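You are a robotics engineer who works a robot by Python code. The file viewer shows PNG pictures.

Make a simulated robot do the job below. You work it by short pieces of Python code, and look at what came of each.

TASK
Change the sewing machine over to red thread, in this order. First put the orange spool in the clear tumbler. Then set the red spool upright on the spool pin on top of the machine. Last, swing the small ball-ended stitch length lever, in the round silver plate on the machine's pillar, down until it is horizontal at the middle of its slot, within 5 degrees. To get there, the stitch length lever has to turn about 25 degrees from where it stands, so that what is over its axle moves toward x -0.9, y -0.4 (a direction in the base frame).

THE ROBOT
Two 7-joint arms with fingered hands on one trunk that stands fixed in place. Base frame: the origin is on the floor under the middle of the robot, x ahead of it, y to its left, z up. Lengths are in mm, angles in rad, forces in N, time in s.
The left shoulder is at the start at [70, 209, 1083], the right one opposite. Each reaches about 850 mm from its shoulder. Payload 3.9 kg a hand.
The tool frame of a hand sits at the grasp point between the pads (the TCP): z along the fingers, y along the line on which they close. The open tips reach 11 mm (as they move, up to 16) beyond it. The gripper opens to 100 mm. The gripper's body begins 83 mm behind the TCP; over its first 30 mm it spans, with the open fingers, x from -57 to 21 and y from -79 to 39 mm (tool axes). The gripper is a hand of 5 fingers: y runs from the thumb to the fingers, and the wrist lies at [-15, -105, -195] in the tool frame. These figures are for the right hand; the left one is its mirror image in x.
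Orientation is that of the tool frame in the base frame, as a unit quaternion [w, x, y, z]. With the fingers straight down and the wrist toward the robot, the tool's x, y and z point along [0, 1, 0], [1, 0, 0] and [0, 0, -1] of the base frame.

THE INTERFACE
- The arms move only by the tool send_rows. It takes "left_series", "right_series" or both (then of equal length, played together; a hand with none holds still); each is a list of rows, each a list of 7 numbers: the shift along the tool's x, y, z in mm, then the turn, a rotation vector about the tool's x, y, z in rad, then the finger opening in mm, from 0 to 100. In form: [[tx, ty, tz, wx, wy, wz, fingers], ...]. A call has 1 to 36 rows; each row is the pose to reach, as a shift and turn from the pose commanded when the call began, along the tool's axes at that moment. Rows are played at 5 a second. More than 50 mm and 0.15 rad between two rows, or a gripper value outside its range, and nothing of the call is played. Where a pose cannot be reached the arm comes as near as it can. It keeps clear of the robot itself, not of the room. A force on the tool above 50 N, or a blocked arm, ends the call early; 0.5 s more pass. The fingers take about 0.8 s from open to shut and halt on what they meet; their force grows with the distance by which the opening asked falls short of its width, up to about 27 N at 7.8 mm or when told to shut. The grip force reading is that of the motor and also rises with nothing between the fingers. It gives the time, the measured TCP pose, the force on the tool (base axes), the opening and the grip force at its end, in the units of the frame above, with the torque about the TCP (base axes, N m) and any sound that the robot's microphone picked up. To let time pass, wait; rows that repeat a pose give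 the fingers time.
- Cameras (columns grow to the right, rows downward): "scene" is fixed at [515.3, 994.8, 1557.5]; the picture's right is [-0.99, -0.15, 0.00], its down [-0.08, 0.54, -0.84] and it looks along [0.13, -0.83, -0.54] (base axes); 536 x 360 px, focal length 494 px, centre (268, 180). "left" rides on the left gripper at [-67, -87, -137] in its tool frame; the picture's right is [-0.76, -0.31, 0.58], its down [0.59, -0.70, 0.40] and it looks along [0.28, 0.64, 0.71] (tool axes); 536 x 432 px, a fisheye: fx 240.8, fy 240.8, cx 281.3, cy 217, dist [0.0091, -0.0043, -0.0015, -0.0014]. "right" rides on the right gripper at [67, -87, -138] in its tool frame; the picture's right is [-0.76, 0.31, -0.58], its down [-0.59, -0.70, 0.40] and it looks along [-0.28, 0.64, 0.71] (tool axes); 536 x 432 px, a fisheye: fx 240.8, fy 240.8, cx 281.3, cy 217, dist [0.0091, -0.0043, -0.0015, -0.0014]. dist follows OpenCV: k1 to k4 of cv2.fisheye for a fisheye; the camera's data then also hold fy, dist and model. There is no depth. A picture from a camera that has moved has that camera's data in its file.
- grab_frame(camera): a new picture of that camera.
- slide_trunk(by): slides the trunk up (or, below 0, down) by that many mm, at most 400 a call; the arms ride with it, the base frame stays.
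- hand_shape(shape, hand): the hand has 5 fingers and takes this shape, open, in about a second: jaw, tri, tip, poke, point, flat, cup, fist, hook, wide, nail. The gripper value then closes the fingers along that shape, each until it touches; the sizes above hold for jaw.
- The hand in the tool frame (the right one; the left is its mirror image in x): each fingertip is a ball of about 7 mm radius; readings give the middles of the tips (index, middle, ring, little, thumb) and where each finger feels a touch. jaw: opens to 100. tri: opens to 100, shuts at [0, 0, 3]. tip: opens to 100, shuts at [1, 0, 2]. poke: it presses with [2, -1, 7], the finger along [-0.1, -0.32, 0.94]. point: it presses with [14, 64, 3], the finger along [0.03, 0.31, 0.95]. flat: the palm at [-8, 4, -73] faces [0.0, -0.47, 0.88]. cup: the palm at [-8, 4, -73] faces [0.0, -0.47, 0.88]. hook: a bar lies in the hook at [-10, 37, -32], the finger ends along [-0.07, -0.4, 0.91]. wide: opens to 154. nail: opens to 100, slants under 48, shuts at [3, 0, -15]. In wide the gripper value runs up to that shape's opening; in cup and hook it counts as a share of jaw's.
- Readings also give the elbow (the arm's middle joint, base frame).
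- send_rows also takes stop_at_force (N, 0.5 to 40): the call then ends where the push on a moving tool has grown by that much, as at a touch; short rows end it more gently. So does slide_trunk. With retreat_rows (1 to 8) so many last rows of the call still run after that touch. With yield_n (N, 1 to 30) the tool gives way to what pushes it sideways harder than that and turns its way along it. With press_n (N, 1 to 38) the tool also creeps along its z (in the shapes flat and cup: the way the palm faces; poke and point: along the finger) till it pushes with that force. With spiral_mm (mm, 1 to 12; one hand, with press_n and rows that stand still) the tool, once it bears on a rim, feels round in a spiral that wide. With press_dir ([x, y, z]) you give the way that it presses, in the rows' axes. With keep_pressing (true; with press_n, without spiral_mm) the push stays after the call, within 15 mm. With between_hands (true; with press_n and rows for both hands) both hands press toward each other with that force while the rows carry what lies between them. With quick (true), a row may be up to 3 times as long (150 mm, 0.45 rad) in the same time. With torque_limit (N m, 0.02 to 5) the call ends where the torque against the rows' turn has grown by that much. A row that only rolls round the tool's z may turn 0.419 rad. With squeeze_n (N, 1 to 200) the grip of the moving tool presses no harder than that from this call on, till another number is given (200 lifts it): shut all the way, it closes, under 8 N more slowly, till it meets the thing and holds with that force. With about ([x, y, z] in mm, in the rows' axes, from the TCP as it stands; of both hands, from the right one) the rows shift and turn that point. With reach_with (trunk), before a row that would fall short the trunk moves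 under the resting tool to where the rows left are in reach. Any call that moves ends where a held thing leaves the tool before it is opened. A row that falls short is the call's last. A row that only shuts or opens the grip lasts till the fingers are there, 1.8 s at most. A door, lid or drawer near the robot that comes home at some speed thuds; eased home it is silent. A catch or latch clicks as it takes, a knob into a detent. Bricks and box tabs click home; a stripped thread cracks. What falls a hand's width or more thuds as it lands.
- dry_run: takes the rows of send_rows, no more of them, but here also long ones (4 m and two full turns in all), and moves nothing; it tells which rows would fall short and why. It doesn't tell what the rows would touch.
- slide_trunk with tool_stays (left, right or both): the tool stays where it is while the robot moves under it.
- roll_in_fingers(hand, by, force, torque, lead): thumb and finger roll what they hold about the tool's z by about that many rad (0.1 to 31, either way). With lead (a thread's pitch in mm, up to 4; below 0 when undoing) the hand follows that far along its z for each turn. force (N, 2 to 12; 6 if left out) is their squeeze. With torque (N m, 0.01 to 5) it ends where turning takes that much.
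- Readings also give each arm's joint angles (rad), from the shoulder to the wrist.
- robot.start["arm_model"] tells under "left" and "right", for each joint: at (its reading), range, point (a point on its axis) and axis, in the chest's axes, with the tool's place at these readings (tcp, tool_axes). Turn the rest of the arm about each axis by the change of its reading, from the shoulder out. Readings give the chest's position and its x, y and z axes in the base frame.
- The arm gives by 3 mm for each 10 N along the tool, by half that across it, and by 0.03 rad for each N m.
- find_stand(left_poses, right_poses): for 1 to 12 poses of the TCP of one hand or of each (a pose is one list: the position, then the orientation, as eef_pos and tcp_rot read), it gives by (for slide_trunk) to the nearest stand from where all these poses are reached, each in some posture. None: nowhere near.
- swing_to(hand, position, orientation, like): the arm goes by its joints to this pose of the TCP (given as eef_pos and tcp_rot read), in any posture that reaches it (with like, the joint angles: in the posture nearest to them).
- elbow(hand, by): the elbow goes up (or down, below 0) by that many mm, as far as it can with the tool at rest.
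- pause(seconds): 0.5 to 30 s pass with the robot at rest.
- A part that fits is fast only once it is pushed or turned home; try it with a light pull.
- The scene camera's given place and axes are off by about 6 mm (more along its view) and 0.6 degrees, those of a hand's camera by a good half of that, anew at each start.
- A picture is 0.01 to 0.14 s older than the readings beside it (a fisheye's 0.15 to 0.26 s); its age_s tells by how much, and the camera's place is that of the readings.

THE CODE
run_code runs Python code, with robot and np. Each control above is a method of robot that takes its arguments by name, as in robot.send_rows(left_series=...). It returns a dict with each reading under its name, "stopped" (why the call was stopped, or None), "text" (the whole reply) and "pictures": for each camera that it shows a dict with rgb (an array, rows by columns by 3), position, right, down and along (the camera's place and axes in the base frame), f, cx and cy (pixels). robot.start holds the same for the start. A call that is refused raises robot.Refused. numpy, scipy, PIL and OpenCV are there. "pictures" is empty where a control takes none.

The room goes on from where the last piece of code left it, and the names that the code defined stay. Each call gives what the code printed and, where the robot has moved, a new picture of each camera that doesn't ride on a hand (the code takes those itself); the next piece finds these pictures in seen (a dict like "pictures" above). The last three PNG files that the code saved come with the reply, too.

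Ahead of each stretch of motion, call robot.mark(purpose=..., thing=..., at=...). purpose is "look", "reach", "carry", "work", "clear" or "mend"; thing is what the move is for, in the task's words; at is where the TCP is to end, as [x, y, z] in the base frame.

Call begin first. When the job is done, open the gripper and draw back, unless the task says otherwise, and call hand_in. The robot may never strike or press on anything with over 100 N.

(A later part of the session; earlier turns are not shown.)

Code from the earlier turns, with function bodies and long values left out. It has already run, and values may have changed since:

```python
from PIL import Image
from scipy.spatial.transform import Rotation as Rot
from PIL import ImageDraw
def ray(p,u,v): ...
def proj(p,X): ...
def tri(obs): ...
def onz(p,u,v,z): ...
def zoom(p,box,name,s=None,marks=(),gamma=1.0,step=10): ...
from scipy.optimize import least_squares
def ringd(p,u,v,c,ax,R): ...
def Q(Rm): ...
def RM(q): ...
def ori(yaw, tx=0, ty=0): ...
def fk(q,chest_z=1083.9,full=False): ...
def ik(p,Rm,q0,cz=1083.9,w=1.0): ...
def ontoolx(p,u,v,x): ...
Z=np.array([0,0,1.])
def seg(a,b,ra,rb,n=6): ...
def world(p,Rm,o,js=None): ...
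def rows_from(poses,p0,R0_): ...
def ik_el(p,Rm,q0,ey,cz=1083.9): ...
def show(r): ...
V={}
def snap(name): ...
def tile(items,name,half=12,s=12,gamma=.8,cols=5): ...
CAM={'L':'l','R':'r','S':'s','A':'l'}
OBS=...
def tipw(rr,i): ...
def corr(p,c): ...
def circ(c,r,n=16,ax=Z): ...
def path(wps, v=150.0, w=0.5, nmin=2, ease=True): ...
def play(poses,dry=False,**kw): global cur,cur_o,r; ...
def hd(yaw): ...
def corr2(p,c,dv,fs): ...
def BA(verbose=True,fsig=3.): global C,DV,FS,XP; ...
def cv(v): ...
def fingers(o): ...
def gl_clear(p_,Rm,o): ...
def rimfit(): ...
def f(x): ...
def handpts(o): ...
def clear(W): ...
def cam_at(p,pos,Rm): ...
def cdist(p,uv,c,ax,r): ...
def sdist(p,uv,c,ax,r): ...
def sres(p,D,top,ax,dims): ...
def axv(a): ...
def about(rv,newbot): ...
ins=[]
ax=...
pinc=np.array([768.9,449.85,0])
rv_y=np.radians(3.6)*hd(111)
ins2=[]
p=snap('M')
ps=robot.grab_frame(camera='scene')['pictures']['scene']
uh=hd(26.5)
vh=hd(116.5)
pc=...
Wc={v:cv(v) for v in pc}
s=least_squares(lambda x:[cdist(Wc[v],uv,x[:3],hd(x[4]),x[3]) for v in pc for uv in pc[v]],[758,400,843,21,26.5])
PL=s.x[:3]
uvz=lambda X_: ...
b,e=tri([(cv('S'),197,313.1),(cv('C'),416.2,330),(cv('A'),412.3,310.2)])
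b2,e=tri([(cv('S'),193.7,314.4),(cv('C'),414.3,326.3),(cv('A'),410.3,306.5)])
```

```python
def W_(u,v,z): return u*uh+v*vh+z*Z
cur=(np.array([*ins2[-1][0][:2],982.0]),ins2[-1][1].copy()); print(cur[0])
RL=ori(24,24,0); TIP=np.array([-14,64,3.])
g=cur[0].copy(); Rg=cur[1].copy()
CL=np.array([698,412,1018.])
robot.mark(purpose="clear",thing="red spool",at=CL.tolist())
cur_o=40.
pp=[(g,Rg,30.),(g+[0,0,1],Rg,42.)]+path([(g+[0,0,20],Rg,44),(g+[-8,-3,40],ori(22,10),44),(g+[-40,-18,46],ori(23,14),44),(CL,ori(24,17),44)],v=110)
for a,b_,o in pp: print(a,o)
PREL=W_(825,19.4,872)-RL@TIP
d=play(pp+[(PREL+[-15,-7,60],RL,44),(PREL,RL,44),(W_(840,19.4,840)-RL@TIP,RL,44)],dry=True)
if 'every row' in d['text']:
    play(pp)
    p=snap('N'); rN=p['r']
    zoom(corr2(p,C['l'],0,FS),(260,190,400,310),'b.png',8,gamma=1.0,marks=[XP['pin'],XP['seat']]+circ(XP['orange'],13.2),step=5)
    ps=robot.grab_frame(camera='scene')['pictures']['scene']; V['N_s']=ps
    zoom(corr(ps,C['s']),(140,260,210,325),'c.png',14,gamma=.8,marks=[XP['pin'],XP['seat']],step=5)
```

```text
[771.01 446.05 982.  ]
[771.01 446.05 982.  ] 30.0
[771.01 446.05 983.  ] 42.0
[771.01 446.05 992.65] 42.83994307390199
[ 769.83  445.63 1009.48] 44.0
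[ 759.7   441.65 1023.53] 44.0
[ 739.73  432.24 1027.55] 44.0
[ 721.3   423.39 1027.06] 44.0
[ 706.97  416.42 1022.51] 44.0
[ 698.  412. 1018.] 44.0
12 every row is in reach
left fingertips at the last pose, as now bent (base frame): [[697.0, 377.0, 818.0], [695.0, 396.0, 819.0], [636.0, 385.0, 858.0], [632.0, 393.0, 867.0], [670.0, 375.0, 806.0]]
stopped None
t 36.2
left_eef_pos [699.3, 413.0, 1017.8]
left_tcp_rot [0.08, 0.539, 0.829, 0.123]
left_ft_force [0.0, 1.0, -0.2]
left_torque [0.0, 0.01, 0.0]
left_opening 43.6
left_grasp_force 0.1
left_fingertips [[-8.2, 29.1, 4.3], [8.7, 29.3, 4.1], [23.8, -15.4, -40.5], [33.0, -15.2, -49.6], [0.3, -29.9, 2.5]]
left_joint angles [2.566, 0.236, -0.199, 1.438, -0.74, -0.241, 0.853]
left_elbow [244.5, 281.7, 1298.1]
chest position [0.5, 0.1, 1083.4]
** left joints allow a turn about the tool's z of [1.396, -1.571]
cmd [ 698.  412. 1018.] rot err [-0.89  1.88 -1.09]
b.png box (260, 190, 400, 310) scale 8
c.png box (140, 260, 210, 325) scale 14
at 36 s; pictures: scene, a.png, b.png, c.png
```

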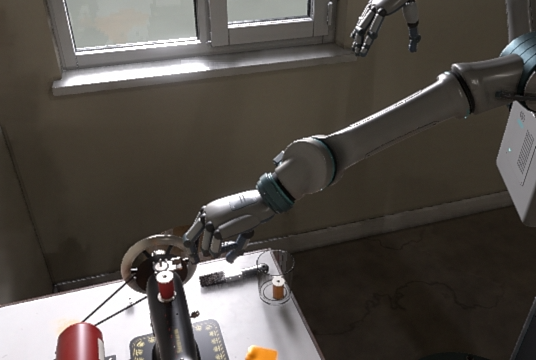

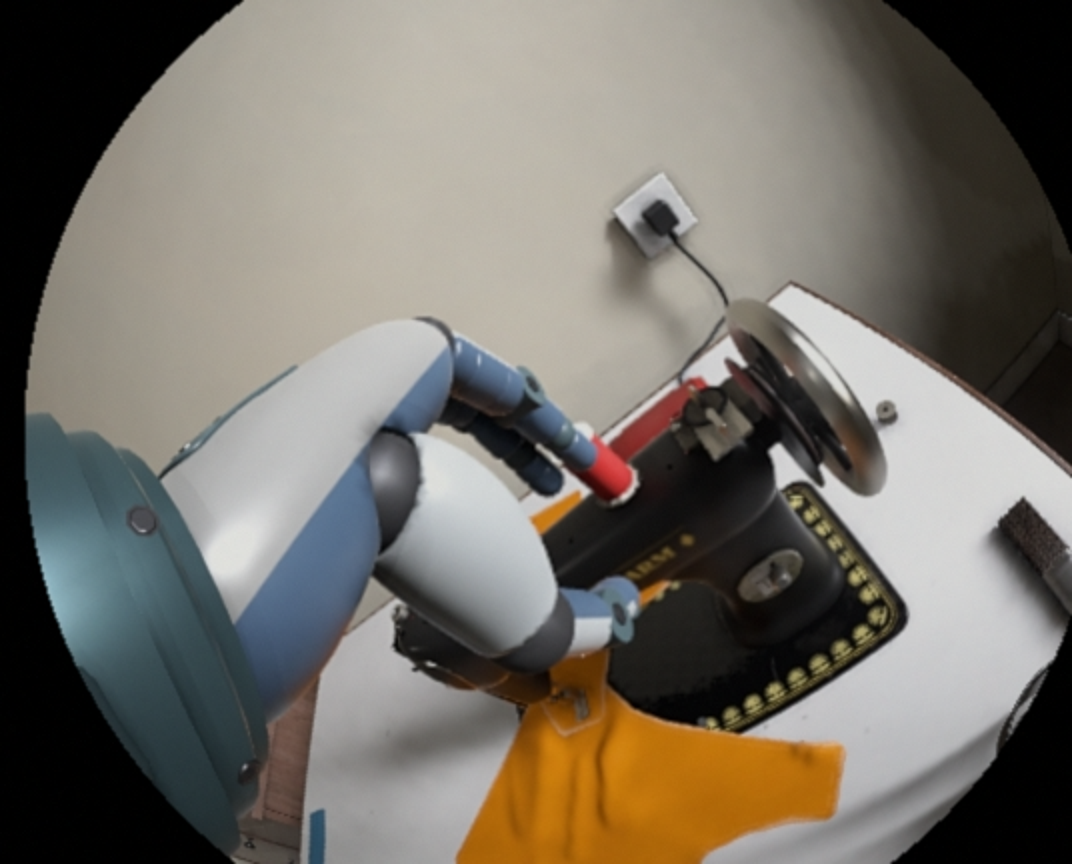

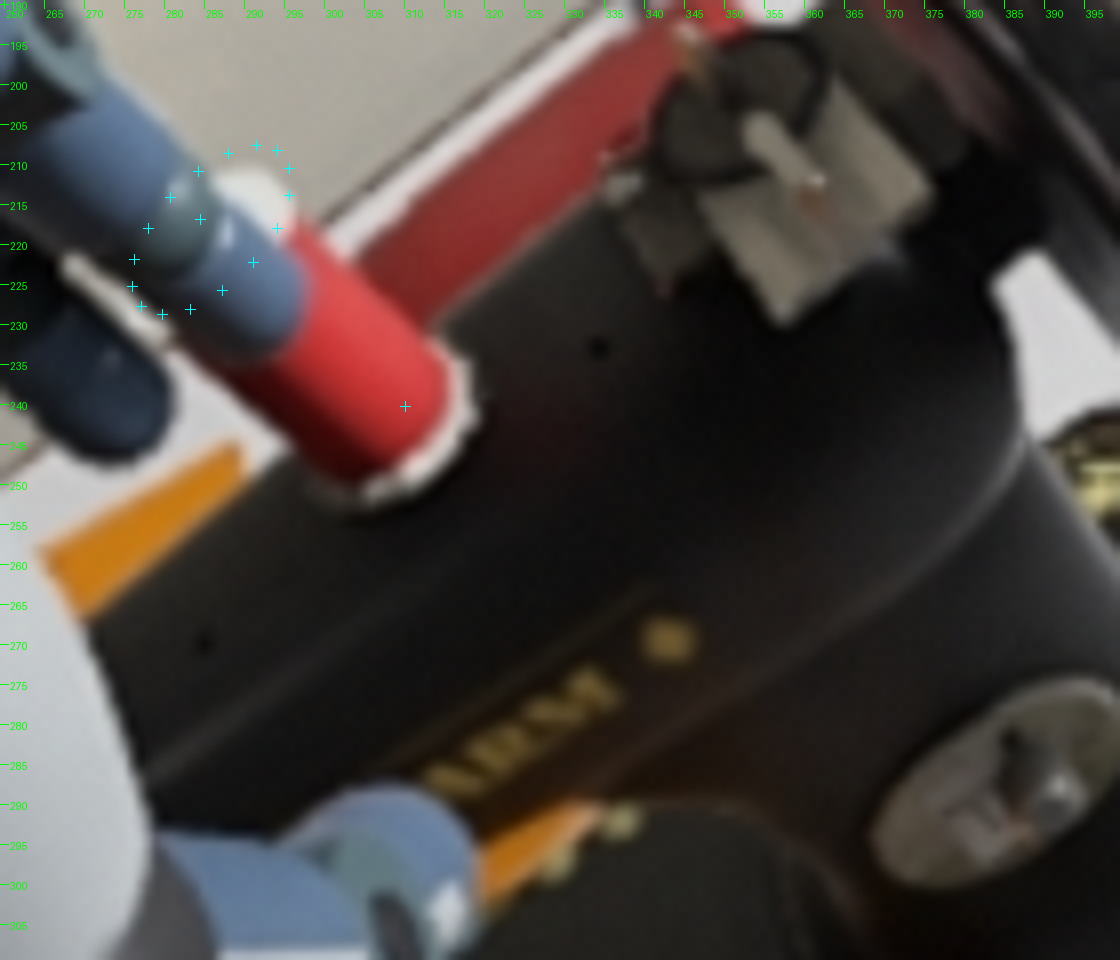

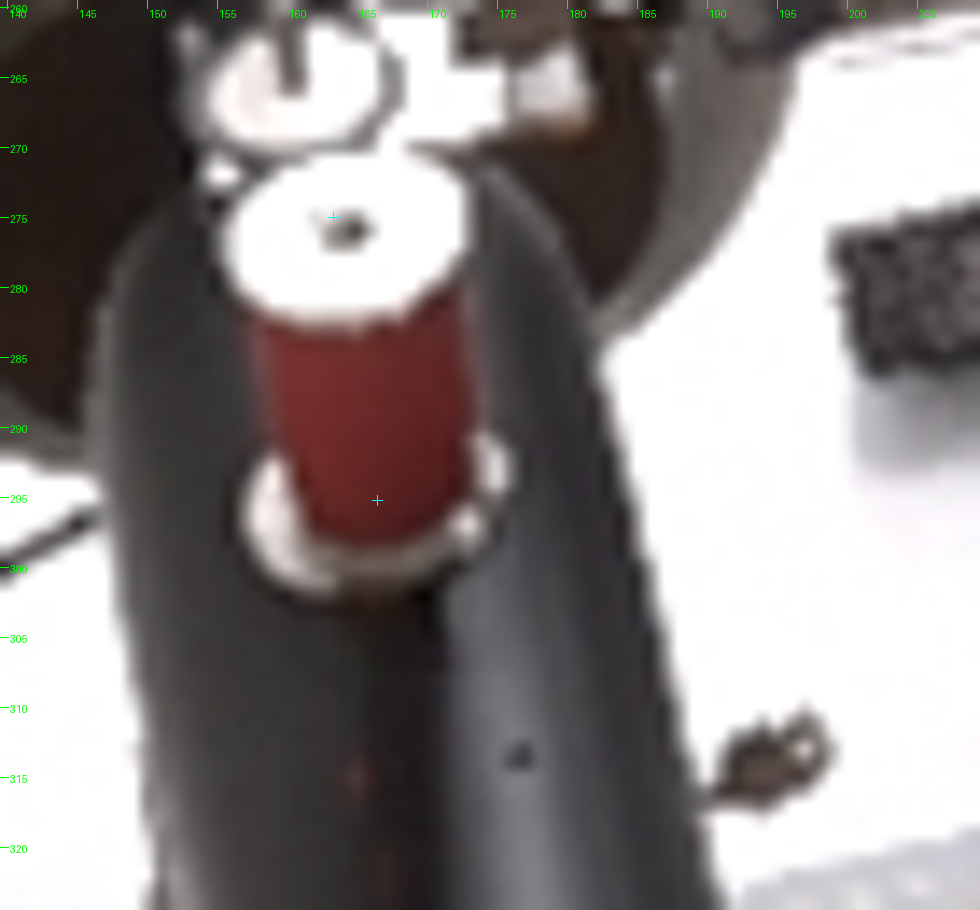

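```python
robot.mark(purpose="reach",thing="stitch length lever",at=PREL.tolist())
r=robot.hand_shape(shape="point",hand="left"); show(r)
cur_o=100.
p=snap('O'); rO=p['r']
zoom(p,(355,262,415,315),'b.png',17,gamma=.55,step=5)
```

```text
stopped None
t 37.8
left_eef_pos [698.8, 413.2, 1017.0]
left_tcp_rot [0.079, 0.539, 0.829, 0.123]
left_ft_force [0.6, -1.1, 0.2]
left_torque [0.01, 0.02, -0.04]
left_opening 0.0
left_grasp_force 0.0
left_fingertips [[-14.6, 66.4, -4.9], [10.0, -18.5, -43.3], [22.6, -21.0, -45.2], [34.2, -17.7, -45.6], [-18.3, 32.5, -24.9]]
left_joint angles [2.566, 0.234, -0.199, 1.438, -0.738, -0.243, 0.855]
left_elbow [248.2, 282.1, 1301.9]
chest position [0.6, 0.2, 1083.4]
b.png box (355, 262, 415, 315) scale 17
at 38 s; pictures: scene, a.png, b.png
```

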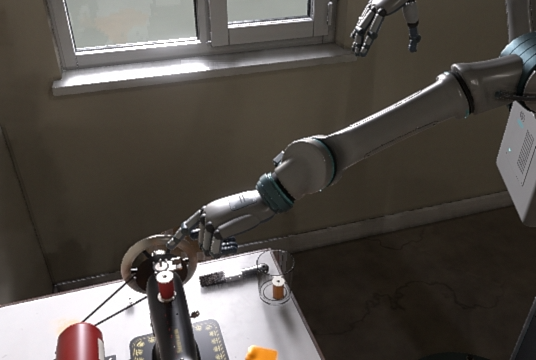

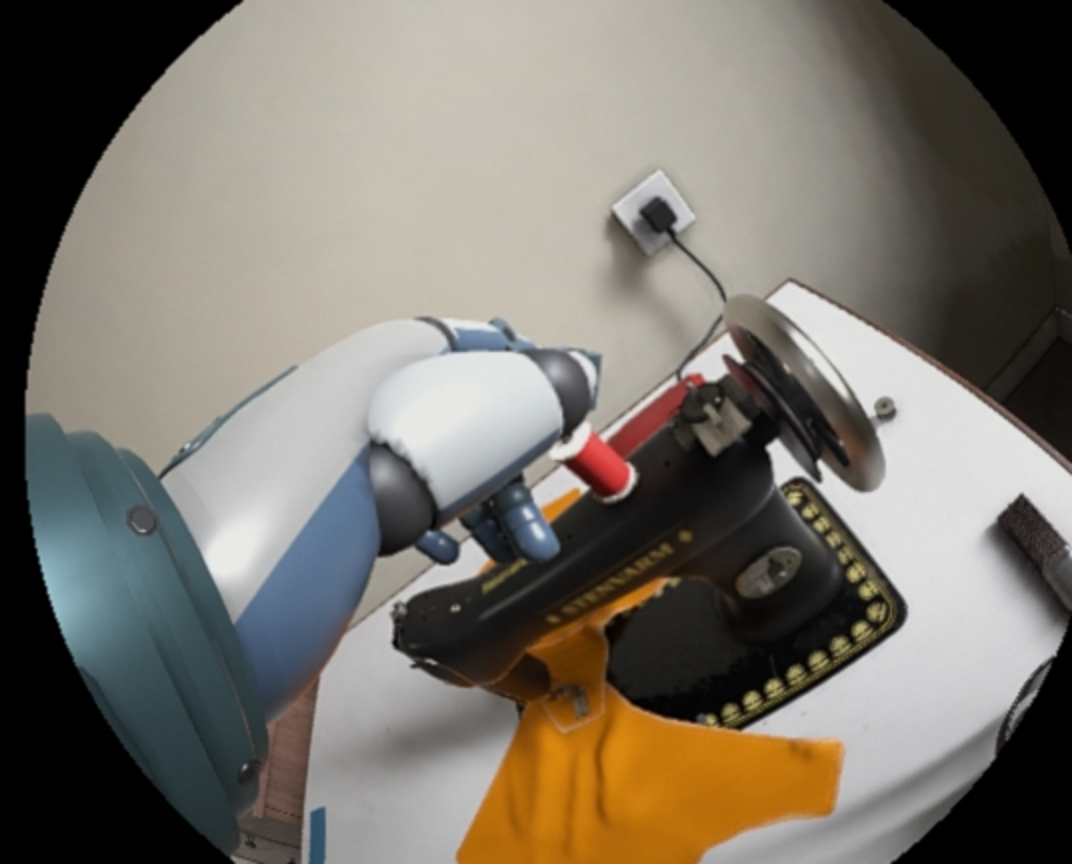

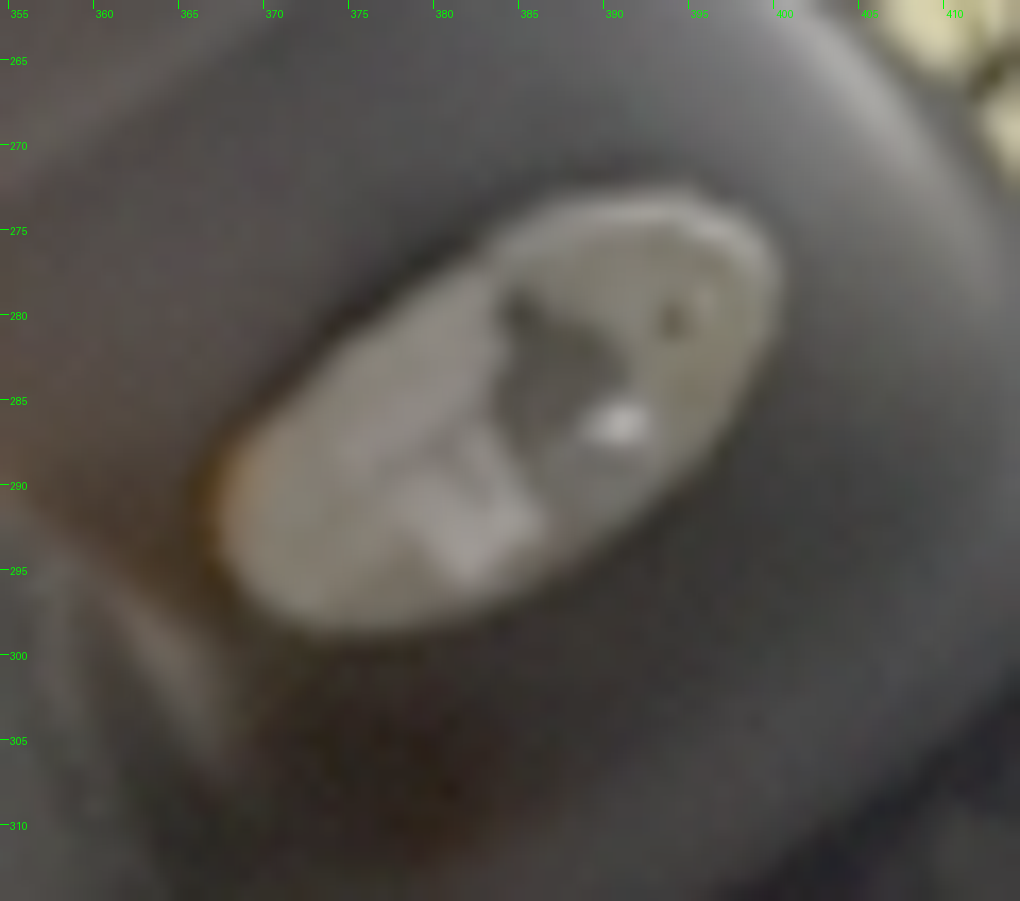

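```python
TIP=np.array([-14.6,66.4,-4.9])
RL=ori(24,24,0)
im=Image.fromarray(V['O']['rgb']).resize((1072,864),Image.BICUBIC); d=ImageDraw.Draw(im)
BALL=W_(839.3,19.4,851.5)
for col,t in [((255,0,0),(840,19.4,864)),((0,255,0),(832,21,885)),((0,255,255),(820,24,895)),((255,0,255),(840,19.4,843))]:
    pos=W_(*t)-RL@TIP; cam=cam_at(V['O'],pos,RL); print(t,pos,cam['position'],uvz(cam['position']))
    q=[tuple(2*proj(cam,x)+.5) for x in circ(PL,23.6,24,uh)]; d.line(q+q[:1],fill=col)
    u,v=2*proj(cam,BALL if t[2]>850 else W_(835,19.4,830.6)); d.ellipse([u-12,v-12,u+12,v+12],outline=col)
im.crop((400,250,800,600)).resize((1200,1050),Image.BICUBIC).save('a.png')
zoom(corr(seen['scene'],C['s']),(155,190,265,280),'b.png',10,gamma=.6,marks=[tipw(rO,i) for i in range(5)],step=5)
```

```text
(840, 19.4, 864) [683.56 381.64 832.52] [588.36 268.35 920.83] [646.28 -22.37 920.83]
(832, 21, 885) [675.68 379.51 853.52] [580.49 266.21 941.83] [638.28 -20.77 941.83]
(820, 24, 895) [663.6  376.84 863.52] [568.41 263.54 951.83] [626.28 -17.77 951.83]
(840, 19.4, 843) [683.56 381.64 811.52] [588.36 268.35 899.83] [646.28 -22.37 899.83]
b.png box (155, 190, 265, 280) scale 10
at 38 s; pictures: a.png, b.png
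```

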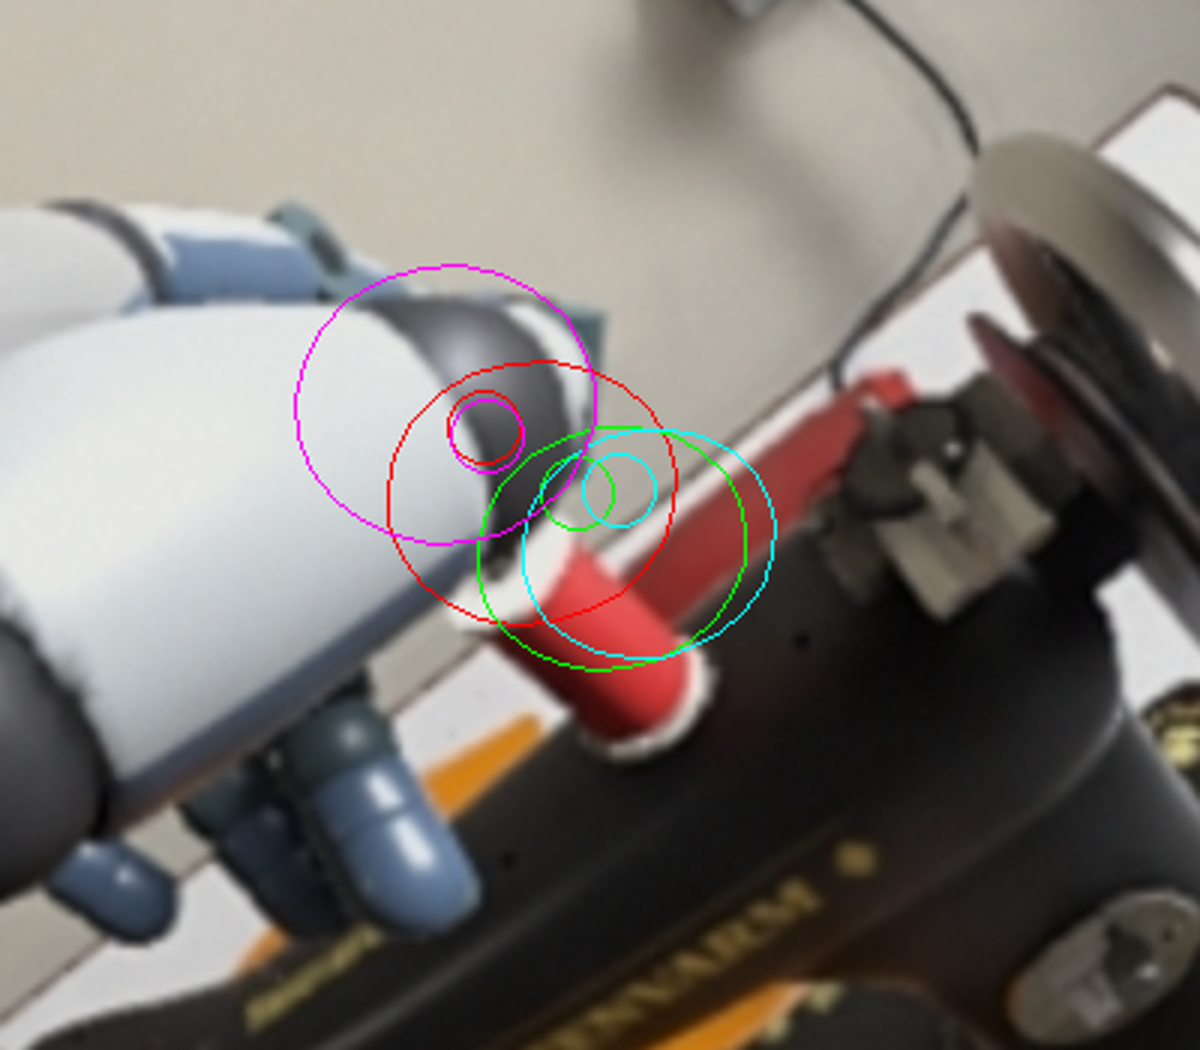

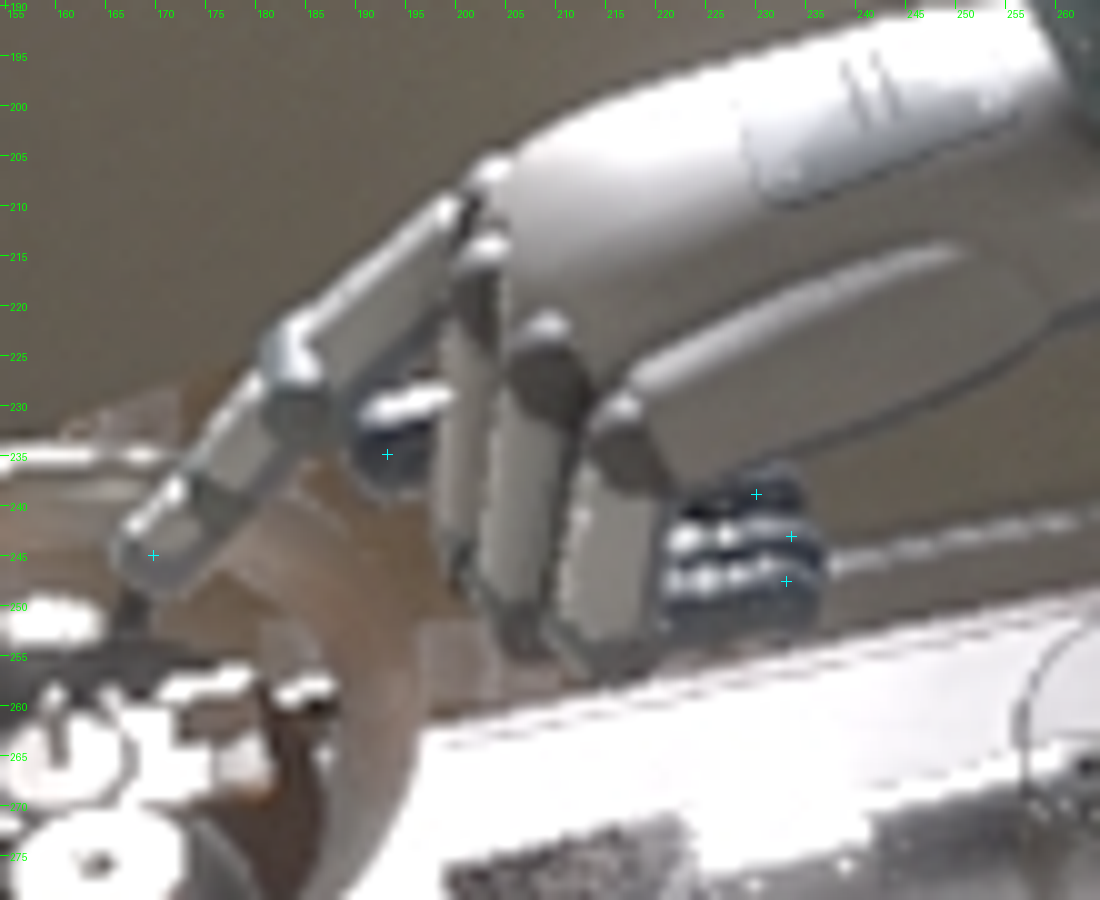

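```python
def tp_(u,v,z,Rm): return (W_(u,v,z)-Rm@TIP,Rm,100.)
print(uvz(cur[0]+cur[1]@TIP))
pp=path([tp_(826,34,1005,ori(24,20)),tp_(813,28,948,ori(24,23)),tp_(819,26,897,RL)],v=140)
for a,b_,o in pp: print(uvz(a+b_@TIP))
robot.mark(purpose="reach",thing="stitch length lever",at=pp[-1][0].tolist())
d=play(pp+[tp_(840,19.4,868,RL),tp_(840,19.4,840,RL)],dry=True)
if 'every row' in d['text']:
    play(pp)
    p=snap('P'); rP=p['r']; CAM['P']='l'; V['P_cmd']=cur
    zoom(cv('P'),(275,185,345,250),'b.png',15,gamma=.6,step=5,marks=[BALL,PL]+circ(PL,23.6,12,uh))
    ps=robot.grab_frame(camera='scene')['pictures']['scene']; V['P_s']=ps
    zoom(corr(ps,C['s']),(175,265,245,330),'c.png',14,gamma=.7,marks=[tipw(rP,0)],step=5)
```

```text
[ 869.87   39.97 1042.1 ]
[ 858.83   38.86 1036.3 ]
[ 843.64   37.24 1026.14]
[ 829.61   35.06 1011.59]
[821.36  32.02 992.61]
[815.25  29.07 969.08]
[812.98  27.99 945.58]
[814.06  27.44 924.89]
[816.57  26.6  908.1 ]
[819.  26. 897.]
11 every row is in reach
left fingertips at the last pose, as now bent (base frame): [[742.0, 391.0, 839.0], [647.0, 376.0, 839.0], [640.0, 387.0, 840.0], [638.0, 400.0, 843.0], [709.0, 373.0, 844.0]]
stopped None
t 40.1
left_eef_pos [660.3, 377.8, 864.5]
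left_tcp_rot [0.112, 0.534, 0.821, 0.171]
left_ft_force [0.2, 0.5, 0.6]
left_torque [0.03, 0.0, -0.01]
left_opening 93.1
left_grasp_force 0.1
left_fingertips [[-14.1, 62.2, -4.0], [9.1, -19.8, -44.8], [23.2, -22.1, -50.9], [34.4, -21.0, -55.4], [-17.8, 30.2, -25.0]]
left_joint angles [2.197, -0.265, -0.532, 1.752, -0.288, 0.515, 0.642]
left_elbow [311.3, 146.9, 1227.0]
chest position [0.8, 0.1, 1083.3]
** left joints allow a turn about the tool's z of [2.793, -0.175]
cmd [661.82 378.18 865.52] rot err [-4.15  6.21 -1.7 ]
b.png box (275, 185, 345, 250) scale 15
c.png box (175, 265, 245, 330) scale 14
at 40 s; pictures: scene, a.png, b.png, c.png
```

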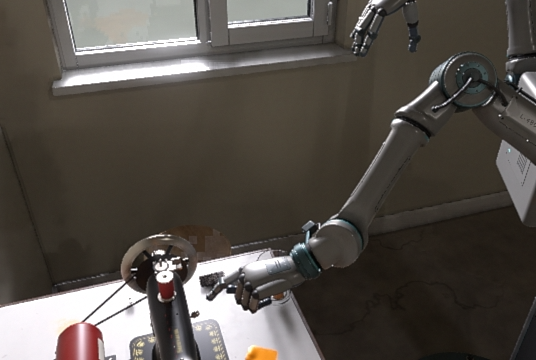

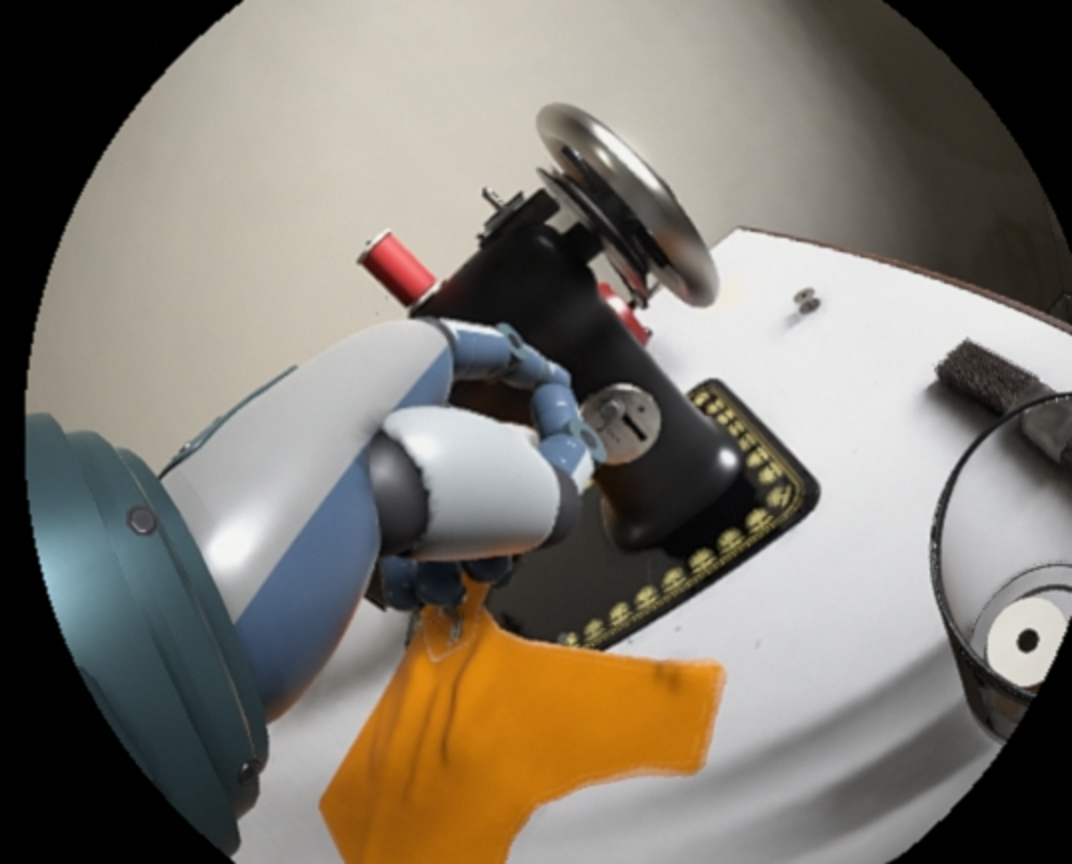

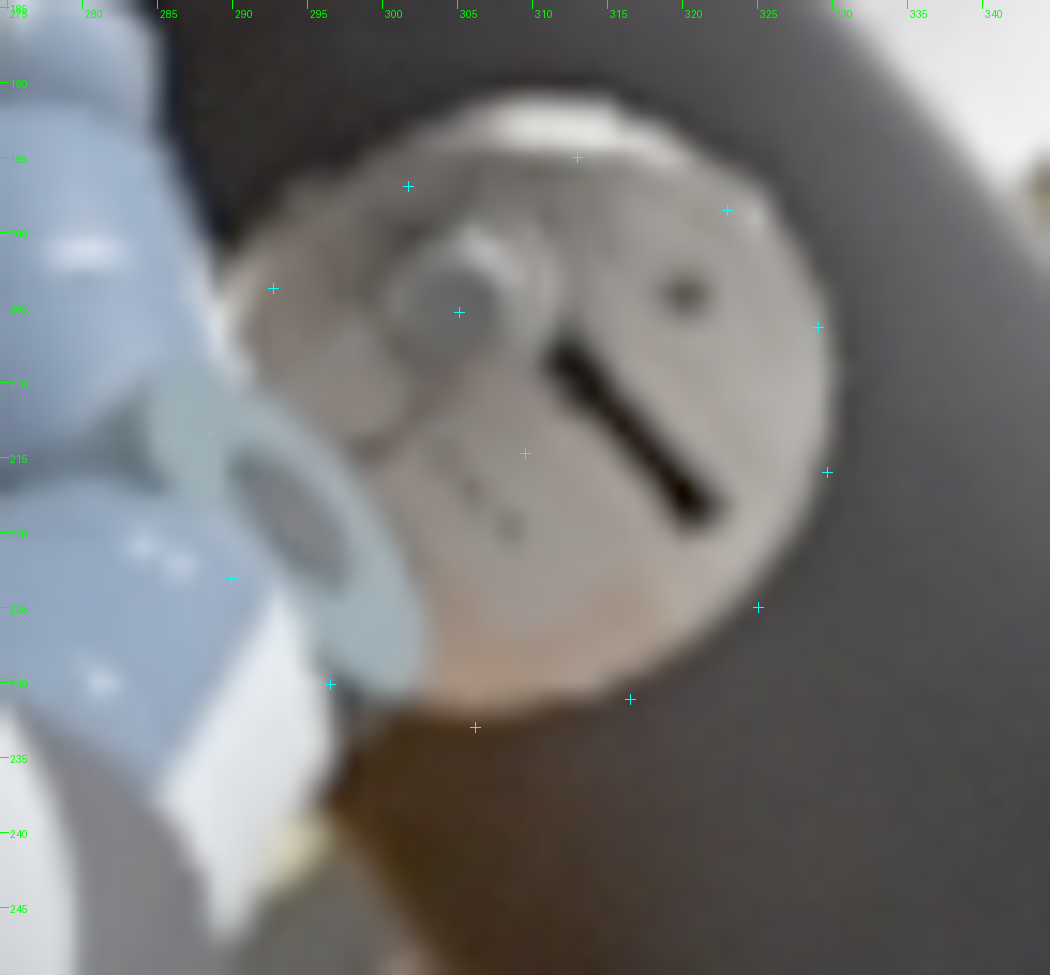

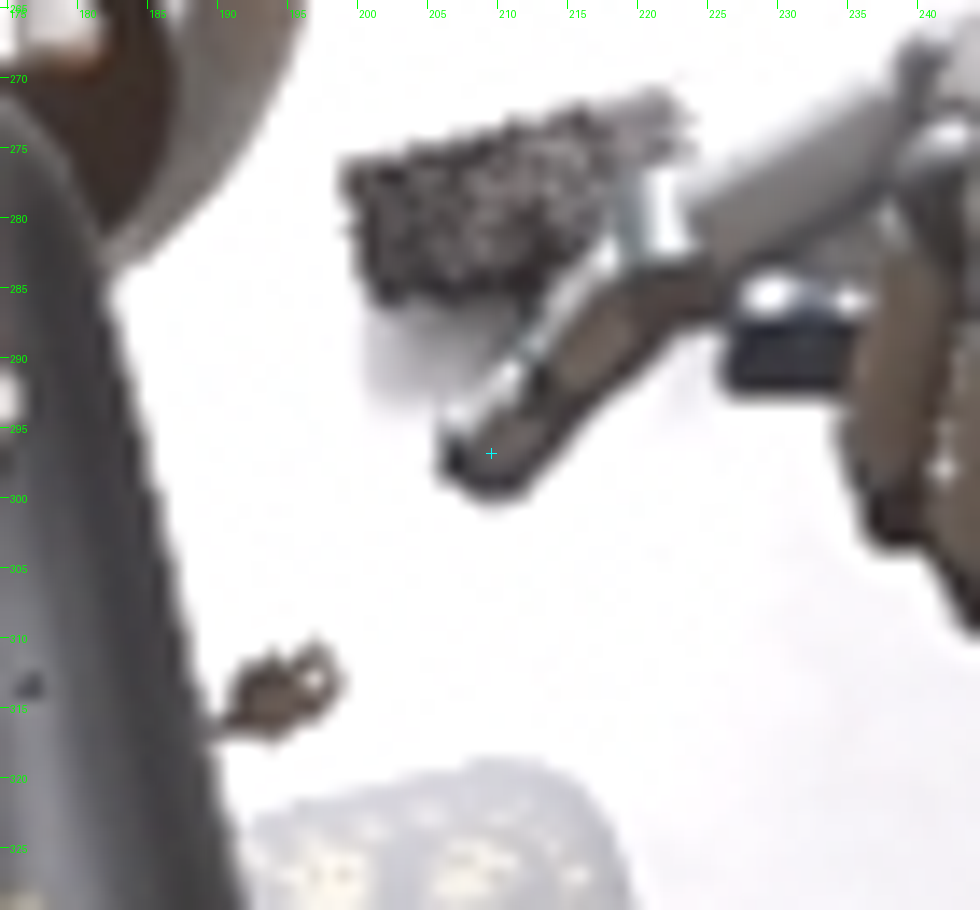

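```python
def zoomc(p,box,name,s,lo,hi,marks=(),step=5):
    q=dict(p); a=p['rgb'].astype(float); q['rgb']=np.clip((a-lo)/(hi-lo)*255,0,255).astype(np.uint8); zoom(q,box,name,s,marks=marks,step=step)
fr=[robot.grab_frame(camera='left')['pictures']['left']['rgb'].astype(float) for i in range(4)]
V['P']['rgb']=np.mean(fr+[V['P']['rgb']],0).astype(np.uint8)
zoomc(V['P'],(285,187,335,237),'a.png',20,30,160)
Pc=cv('P')
tile([(Pc,XP[n],n) for n in ['c2','thimble','cloth','bed']]+[(Pc,tipw(rP,0),'tip')],'b.png',half=14,s=10,cols=5)
zoomc(V['N'],(362,268,406,306),'c.png',22,20,140)
```

```text
a.png box (285, 187, 335, 237) scale 20
c.png box (362, 268, 406, 306) scale 22
at 40 s; pictures: a.png, b.png, c.png
```

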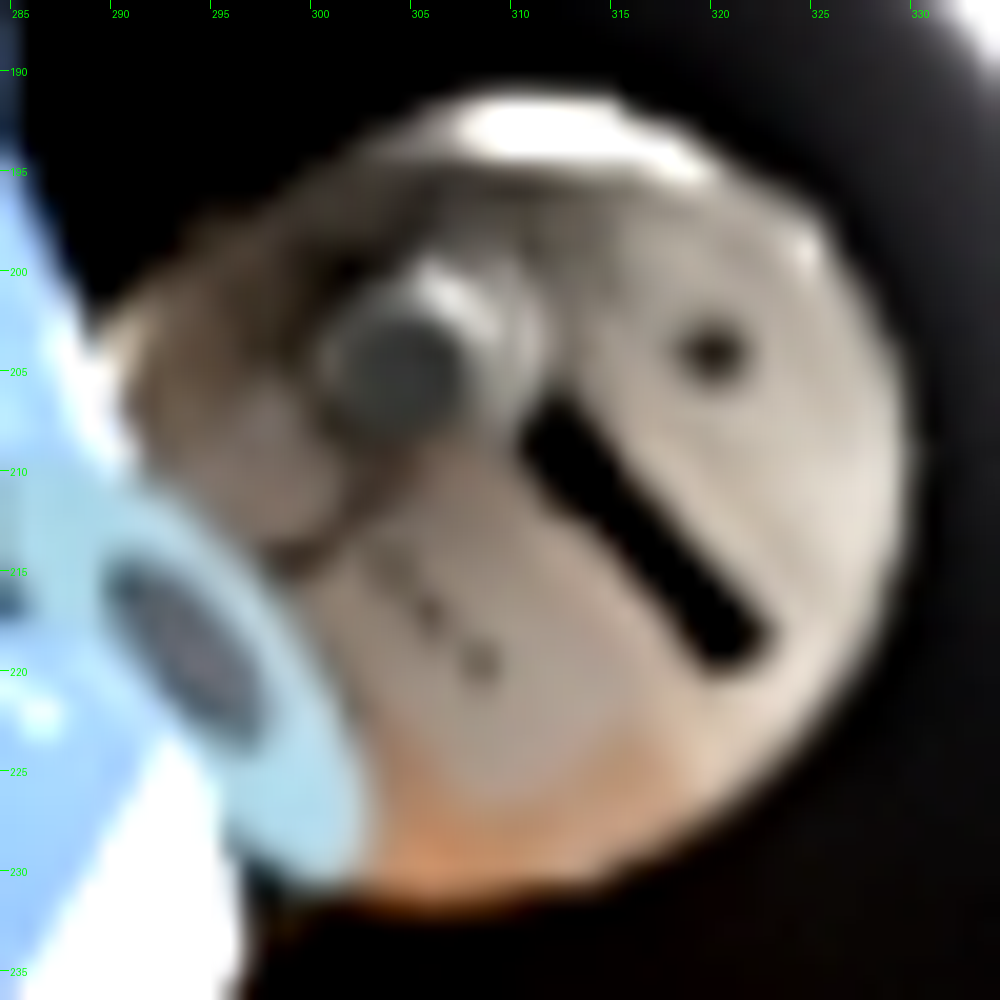

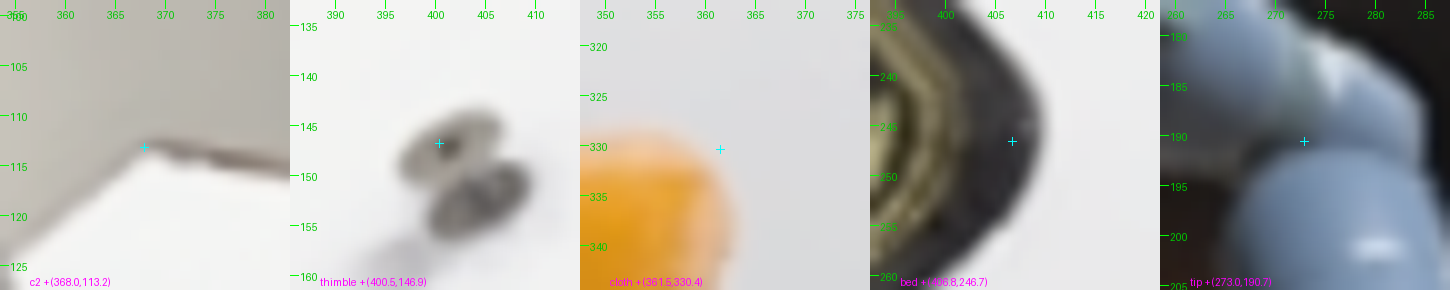

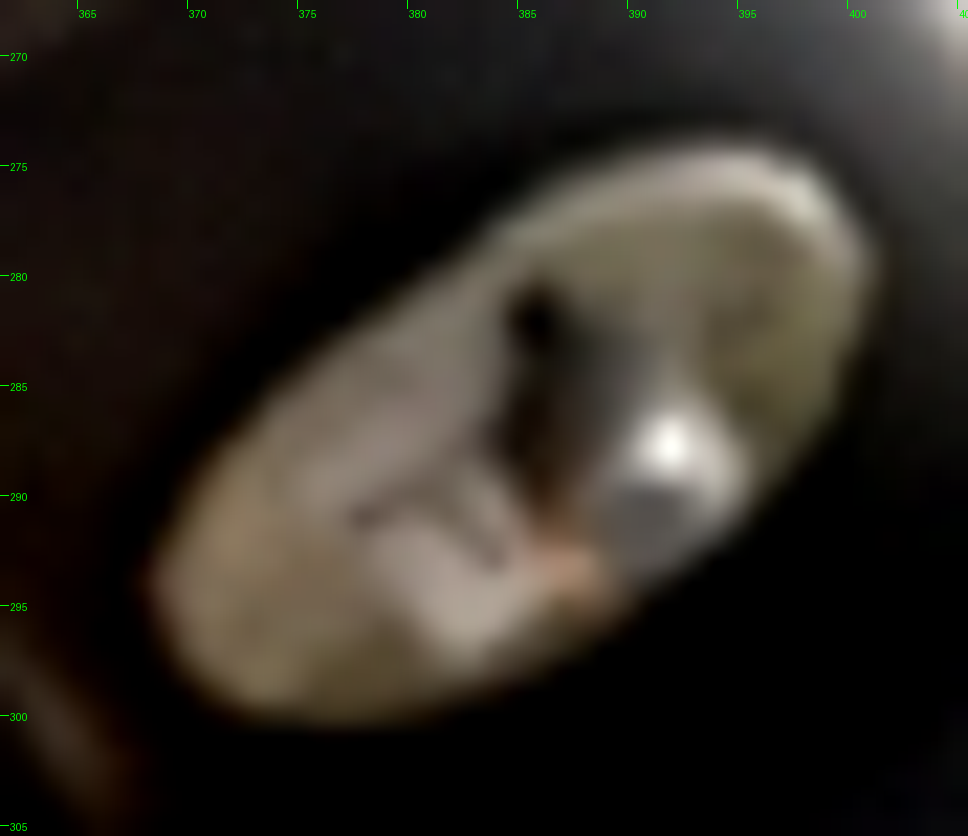

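```python
OBS['c2'].append(('P',368.4,113.2,.7)); OBS['thimble'].append(('P',401.3,147.2,.4))
CAM['O']='l'; CAM['N']='l'
OBS['pscrew']=[('P',320.2,204,.3),('O',394.2,280.3,.4),('C',419.3,316.2,.7)]
OBS['oil'].append(('N',334.3,232.8,.4))
tile([(cv('O'),XP[n],n) for n in ['c2','sock','thimble','oil']]+[(cv('N'),XP[n],n) for n in ['c2','sock','thimble','oil']],'a.png',half=12,s=12,cols=4)
```

```text
at 40 s; pictures: a.png
```

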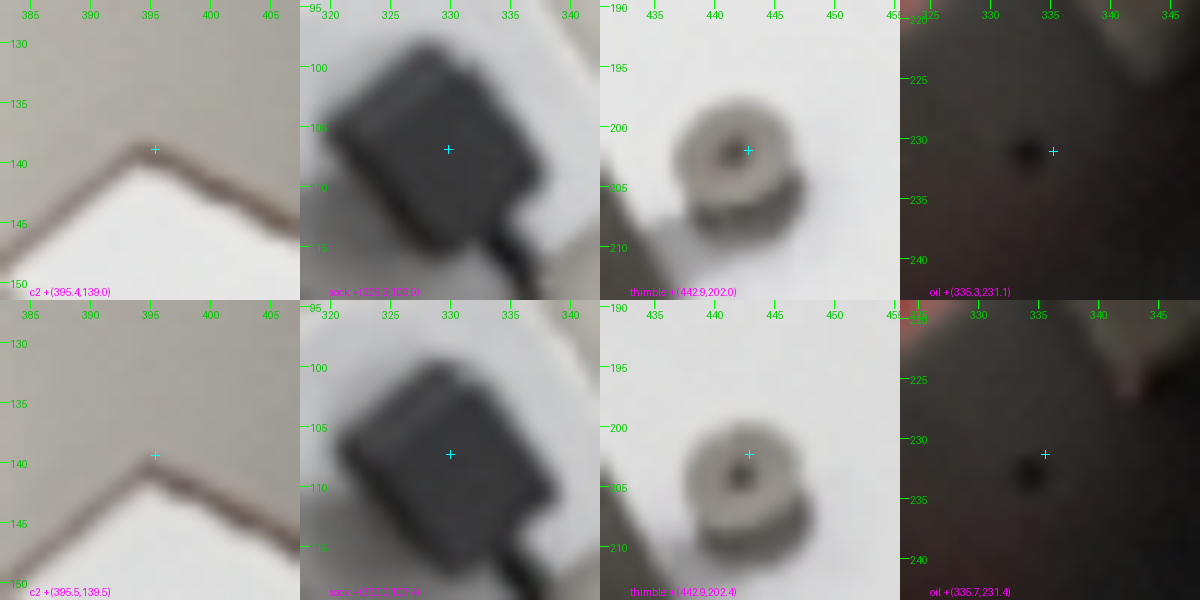

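```python
for n,o in {'c2':(394.3,139.3,.6),'sock':(328.7,106.9,.5),'thimble':(441.5,202.2,.3),'oil':(333.1,231.4,.3)}.items(): OBS[n].append(('O',)+o)
for n,o in {'c2':(395,140.8,.6),'sock':(329.6,108.4,.5),'thimble':(442.2,204.1,.3)}.items(): OBS[n].append(('N',)+o)
OBS['ball']=[('S',197,313.1,.5),('C',416.2,330,.8),('A',412.3,310.2,.7),('P',305,204.5,.5),('N',391.6,289.6,.6)]
BA(False); print({v:DV[v] for v in 'PON'})
for n in ['ball','pscrew']: print(n,uvz(XP[n]),[(v,(proj(cv(v),XP[n])-[a,b_]).round(1)) for v,a,b_,s_ in OBS[n]])
pc['P']=[(330.2,210),(328.3,218.5),(323,226),(314.5,230.5),(306,232.3),(312,194.7),(305,194.8),(319.5,196.6),(290.5,207),(328.5,203)]
pc['N']=[(368.8,294.5),(372.5,299.7),(378,300.6),(387,297.5),(398.7,286.5),(400.8,280),(393,276.8),(386,278.5)]
Wc={v:cv(v) for v in pc}
s=least_squares(lambda x:[cdist(Wc[v],uv,x[:3],uh,x[3]) for v in 'CPN' for uv in pc[v]],[758,400,833,23]); print(uvz(s.x[:3]),s.x[3],s.fun); PL=s.x[:3]
def onu(p,a,b_,u):
    o,d=ray(p,a,b_); return uvz(o+d*(u-o@uh)/(d@uh))
up=PL@uh
for n,v,a,b_ in [('slot bottom','P',321.8,219.4),('slot mid','P',316.5,213.7),('slot top?','P',301.3,199),('slot top N','N',384.8,280.6),('slot top O','O',384.3,279),('pscrew','P',320.2,204),('mark','P',308.3,219.7),('mark','P',305.8,217.2)]: print(n,onu(cv(v),a,b_,up))
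t_,e=tri([(cv('P'),297.3,210.5),(cv('C'),405.3,331.3),(cv('N'),384.3,295.3)]); print('screw face',uvz(t_),e)
t_,e=tri([(cv('P'),306.3,204.3),(cv('S'),193.7,314.4),(cv('N'),388.3,287)]); print('barrel',uvz(t_),e)
print('tip now',uvz(tipw(rP,0)),uvz(cur[0]+cur[1]@np.array(rP['left_fingertips'][0])),proj(cv('S'),tipw(rP,0)))
```

```text
{'P': array([-0.52,  0.32,  0.14, -0.37, -1.13, -0.48]), 'O': array([ 1.16, -0.23, -0.25, -0.1 ,  2.43, -0.06]), 'N': array([ 0.42, -0.83, -0.15,  2.22,  1.06, -1.24])}
ball [839.1   19.56 852.33] [('S', array([-0.1, -0.3])), ('C', array([0.2, 0.4])), ('A', array([-0.2, -0.1])), ('P', array([0.3, 0. ])), ('N', array([-0.6, -0.1]))]
pscrew [856.17  10.02 833.44] [('P', array([-0.2,  0.2])), ('O', array([ 0.4, -0.3])), ('C', array([ 0., -0.]))]
[856.66  26.37 831.81] 23.449071217364683 [ 0.17 -0.29 -0.07 -0.15 -0.29 -0.15 -0.14 -0.56  0.05 -0.65  0.27 -0.32
  0.49 -0.13 -0.18 -0.69 -0.15 -0.25  0.36 -0.35 -0.42  0.99  1.42  0.58
  0.62  0.22 -0.44  0.02 -0.54 -0.24]
slot bottom [856.66  19.87 816.65]
slot mid [856.66  20.   826.63]
slot top? [856.66  21.43 851.99]
slot top N [856.66  20.52 850.47]
slot top O [856.66  19.79 850.18]
pscrew [856.66   9.8  833.21]
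mark [856.66  31.37 827.09]
mark [856.66  31.48 831.52]
screw face [843.22  30.31 849.74] [array([0.8, 0.6]), array([0.7, 2.6]), array([-1.1, -2.5])]
barrel [845.4   20.05 849.73] [array([-0.9, -0.3]), array([-0. ,  0.4]), array([ 0.8, -0.1])]
tip now [814.21  26.92 893.06] [815.55  26.65 894.47] [209.66 296.92]
at 40 s; pictures: none, as the robot has not moved
```

```python
TIP=np.array([-14.0,62.0,-3.8])
tgt=tp_(840.8,19.4,869.5,RL)
robot.mark(purpose="reach",thing="stitch length lever",at=tgt[0].tolist())
pp=path([tp_(832,21.5,881,RL),tgt],v=55)
play(pp)
p=snap('Q'); rQ=p['r']; print('tip',uvz(tipw(rQ,0)),uvz(cur[0]+cur[1]@np.array(rQ['left_fingertips'][0])))
zoom(corr2(p,C['l'],0,FS),(250,165,330,240),'b.png',13,gamma=.6,step=5,marks=[XP['ball'],PL,tipw(rQ,0)]+circ(PL,23.5,12,uh))
ps=robot.grab_frame(camera='scene')['pictures']['scene']; V['Q_s']=ps
zoom(corr(ps,C['s']),(180,290,225,330),'c.png',22,gamma=.7,marks=[tipw(rQ,0),XP['ball'],W_(834.8,19.5,832.8)],step=5)
```

```text
stopped None
t 41.5
left_eef_pos [687.4, 384.2, 841.3]
left_tcp_rot [0.112, 0.534, 0.821, 0.171]
left_ft_force [-0.4, -0.1, 0.7]
left_torque [-0.02, 0.01, 0.05]
left_opening 93.1
left_grasp_force 0.1
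left_fingertips [[-14.1, 62.2, -4.0], [9.1, -19.8, -44.8], [23.2, -22.1, -50.9], [34.4, -21.0, -55.4], [-17.8, 30.2, -25.0]]
left_joint angles [2.1, -0.197, -0.517, 1.604, -0.206, 0.473, 0.567]
left_elbow [327.7, 166.4, 1205.1]
chest position [0.6, 0.2, 1083.2]
** left joints allow a turn about the tool's z of [2.094, -0.349]
cmd [687.78 382.91 840.81] rot err [-4.15  6.21 -1.7 ]
tip [841.32  20.56 869.86] [840.9   19.3  869.76]
b.png box (250, 165, 330, 240) scale 13
c.png box (180, 290, 225, 330) scale 22
at 42 s; pictures: scene, a.png, b.png, c.png
```

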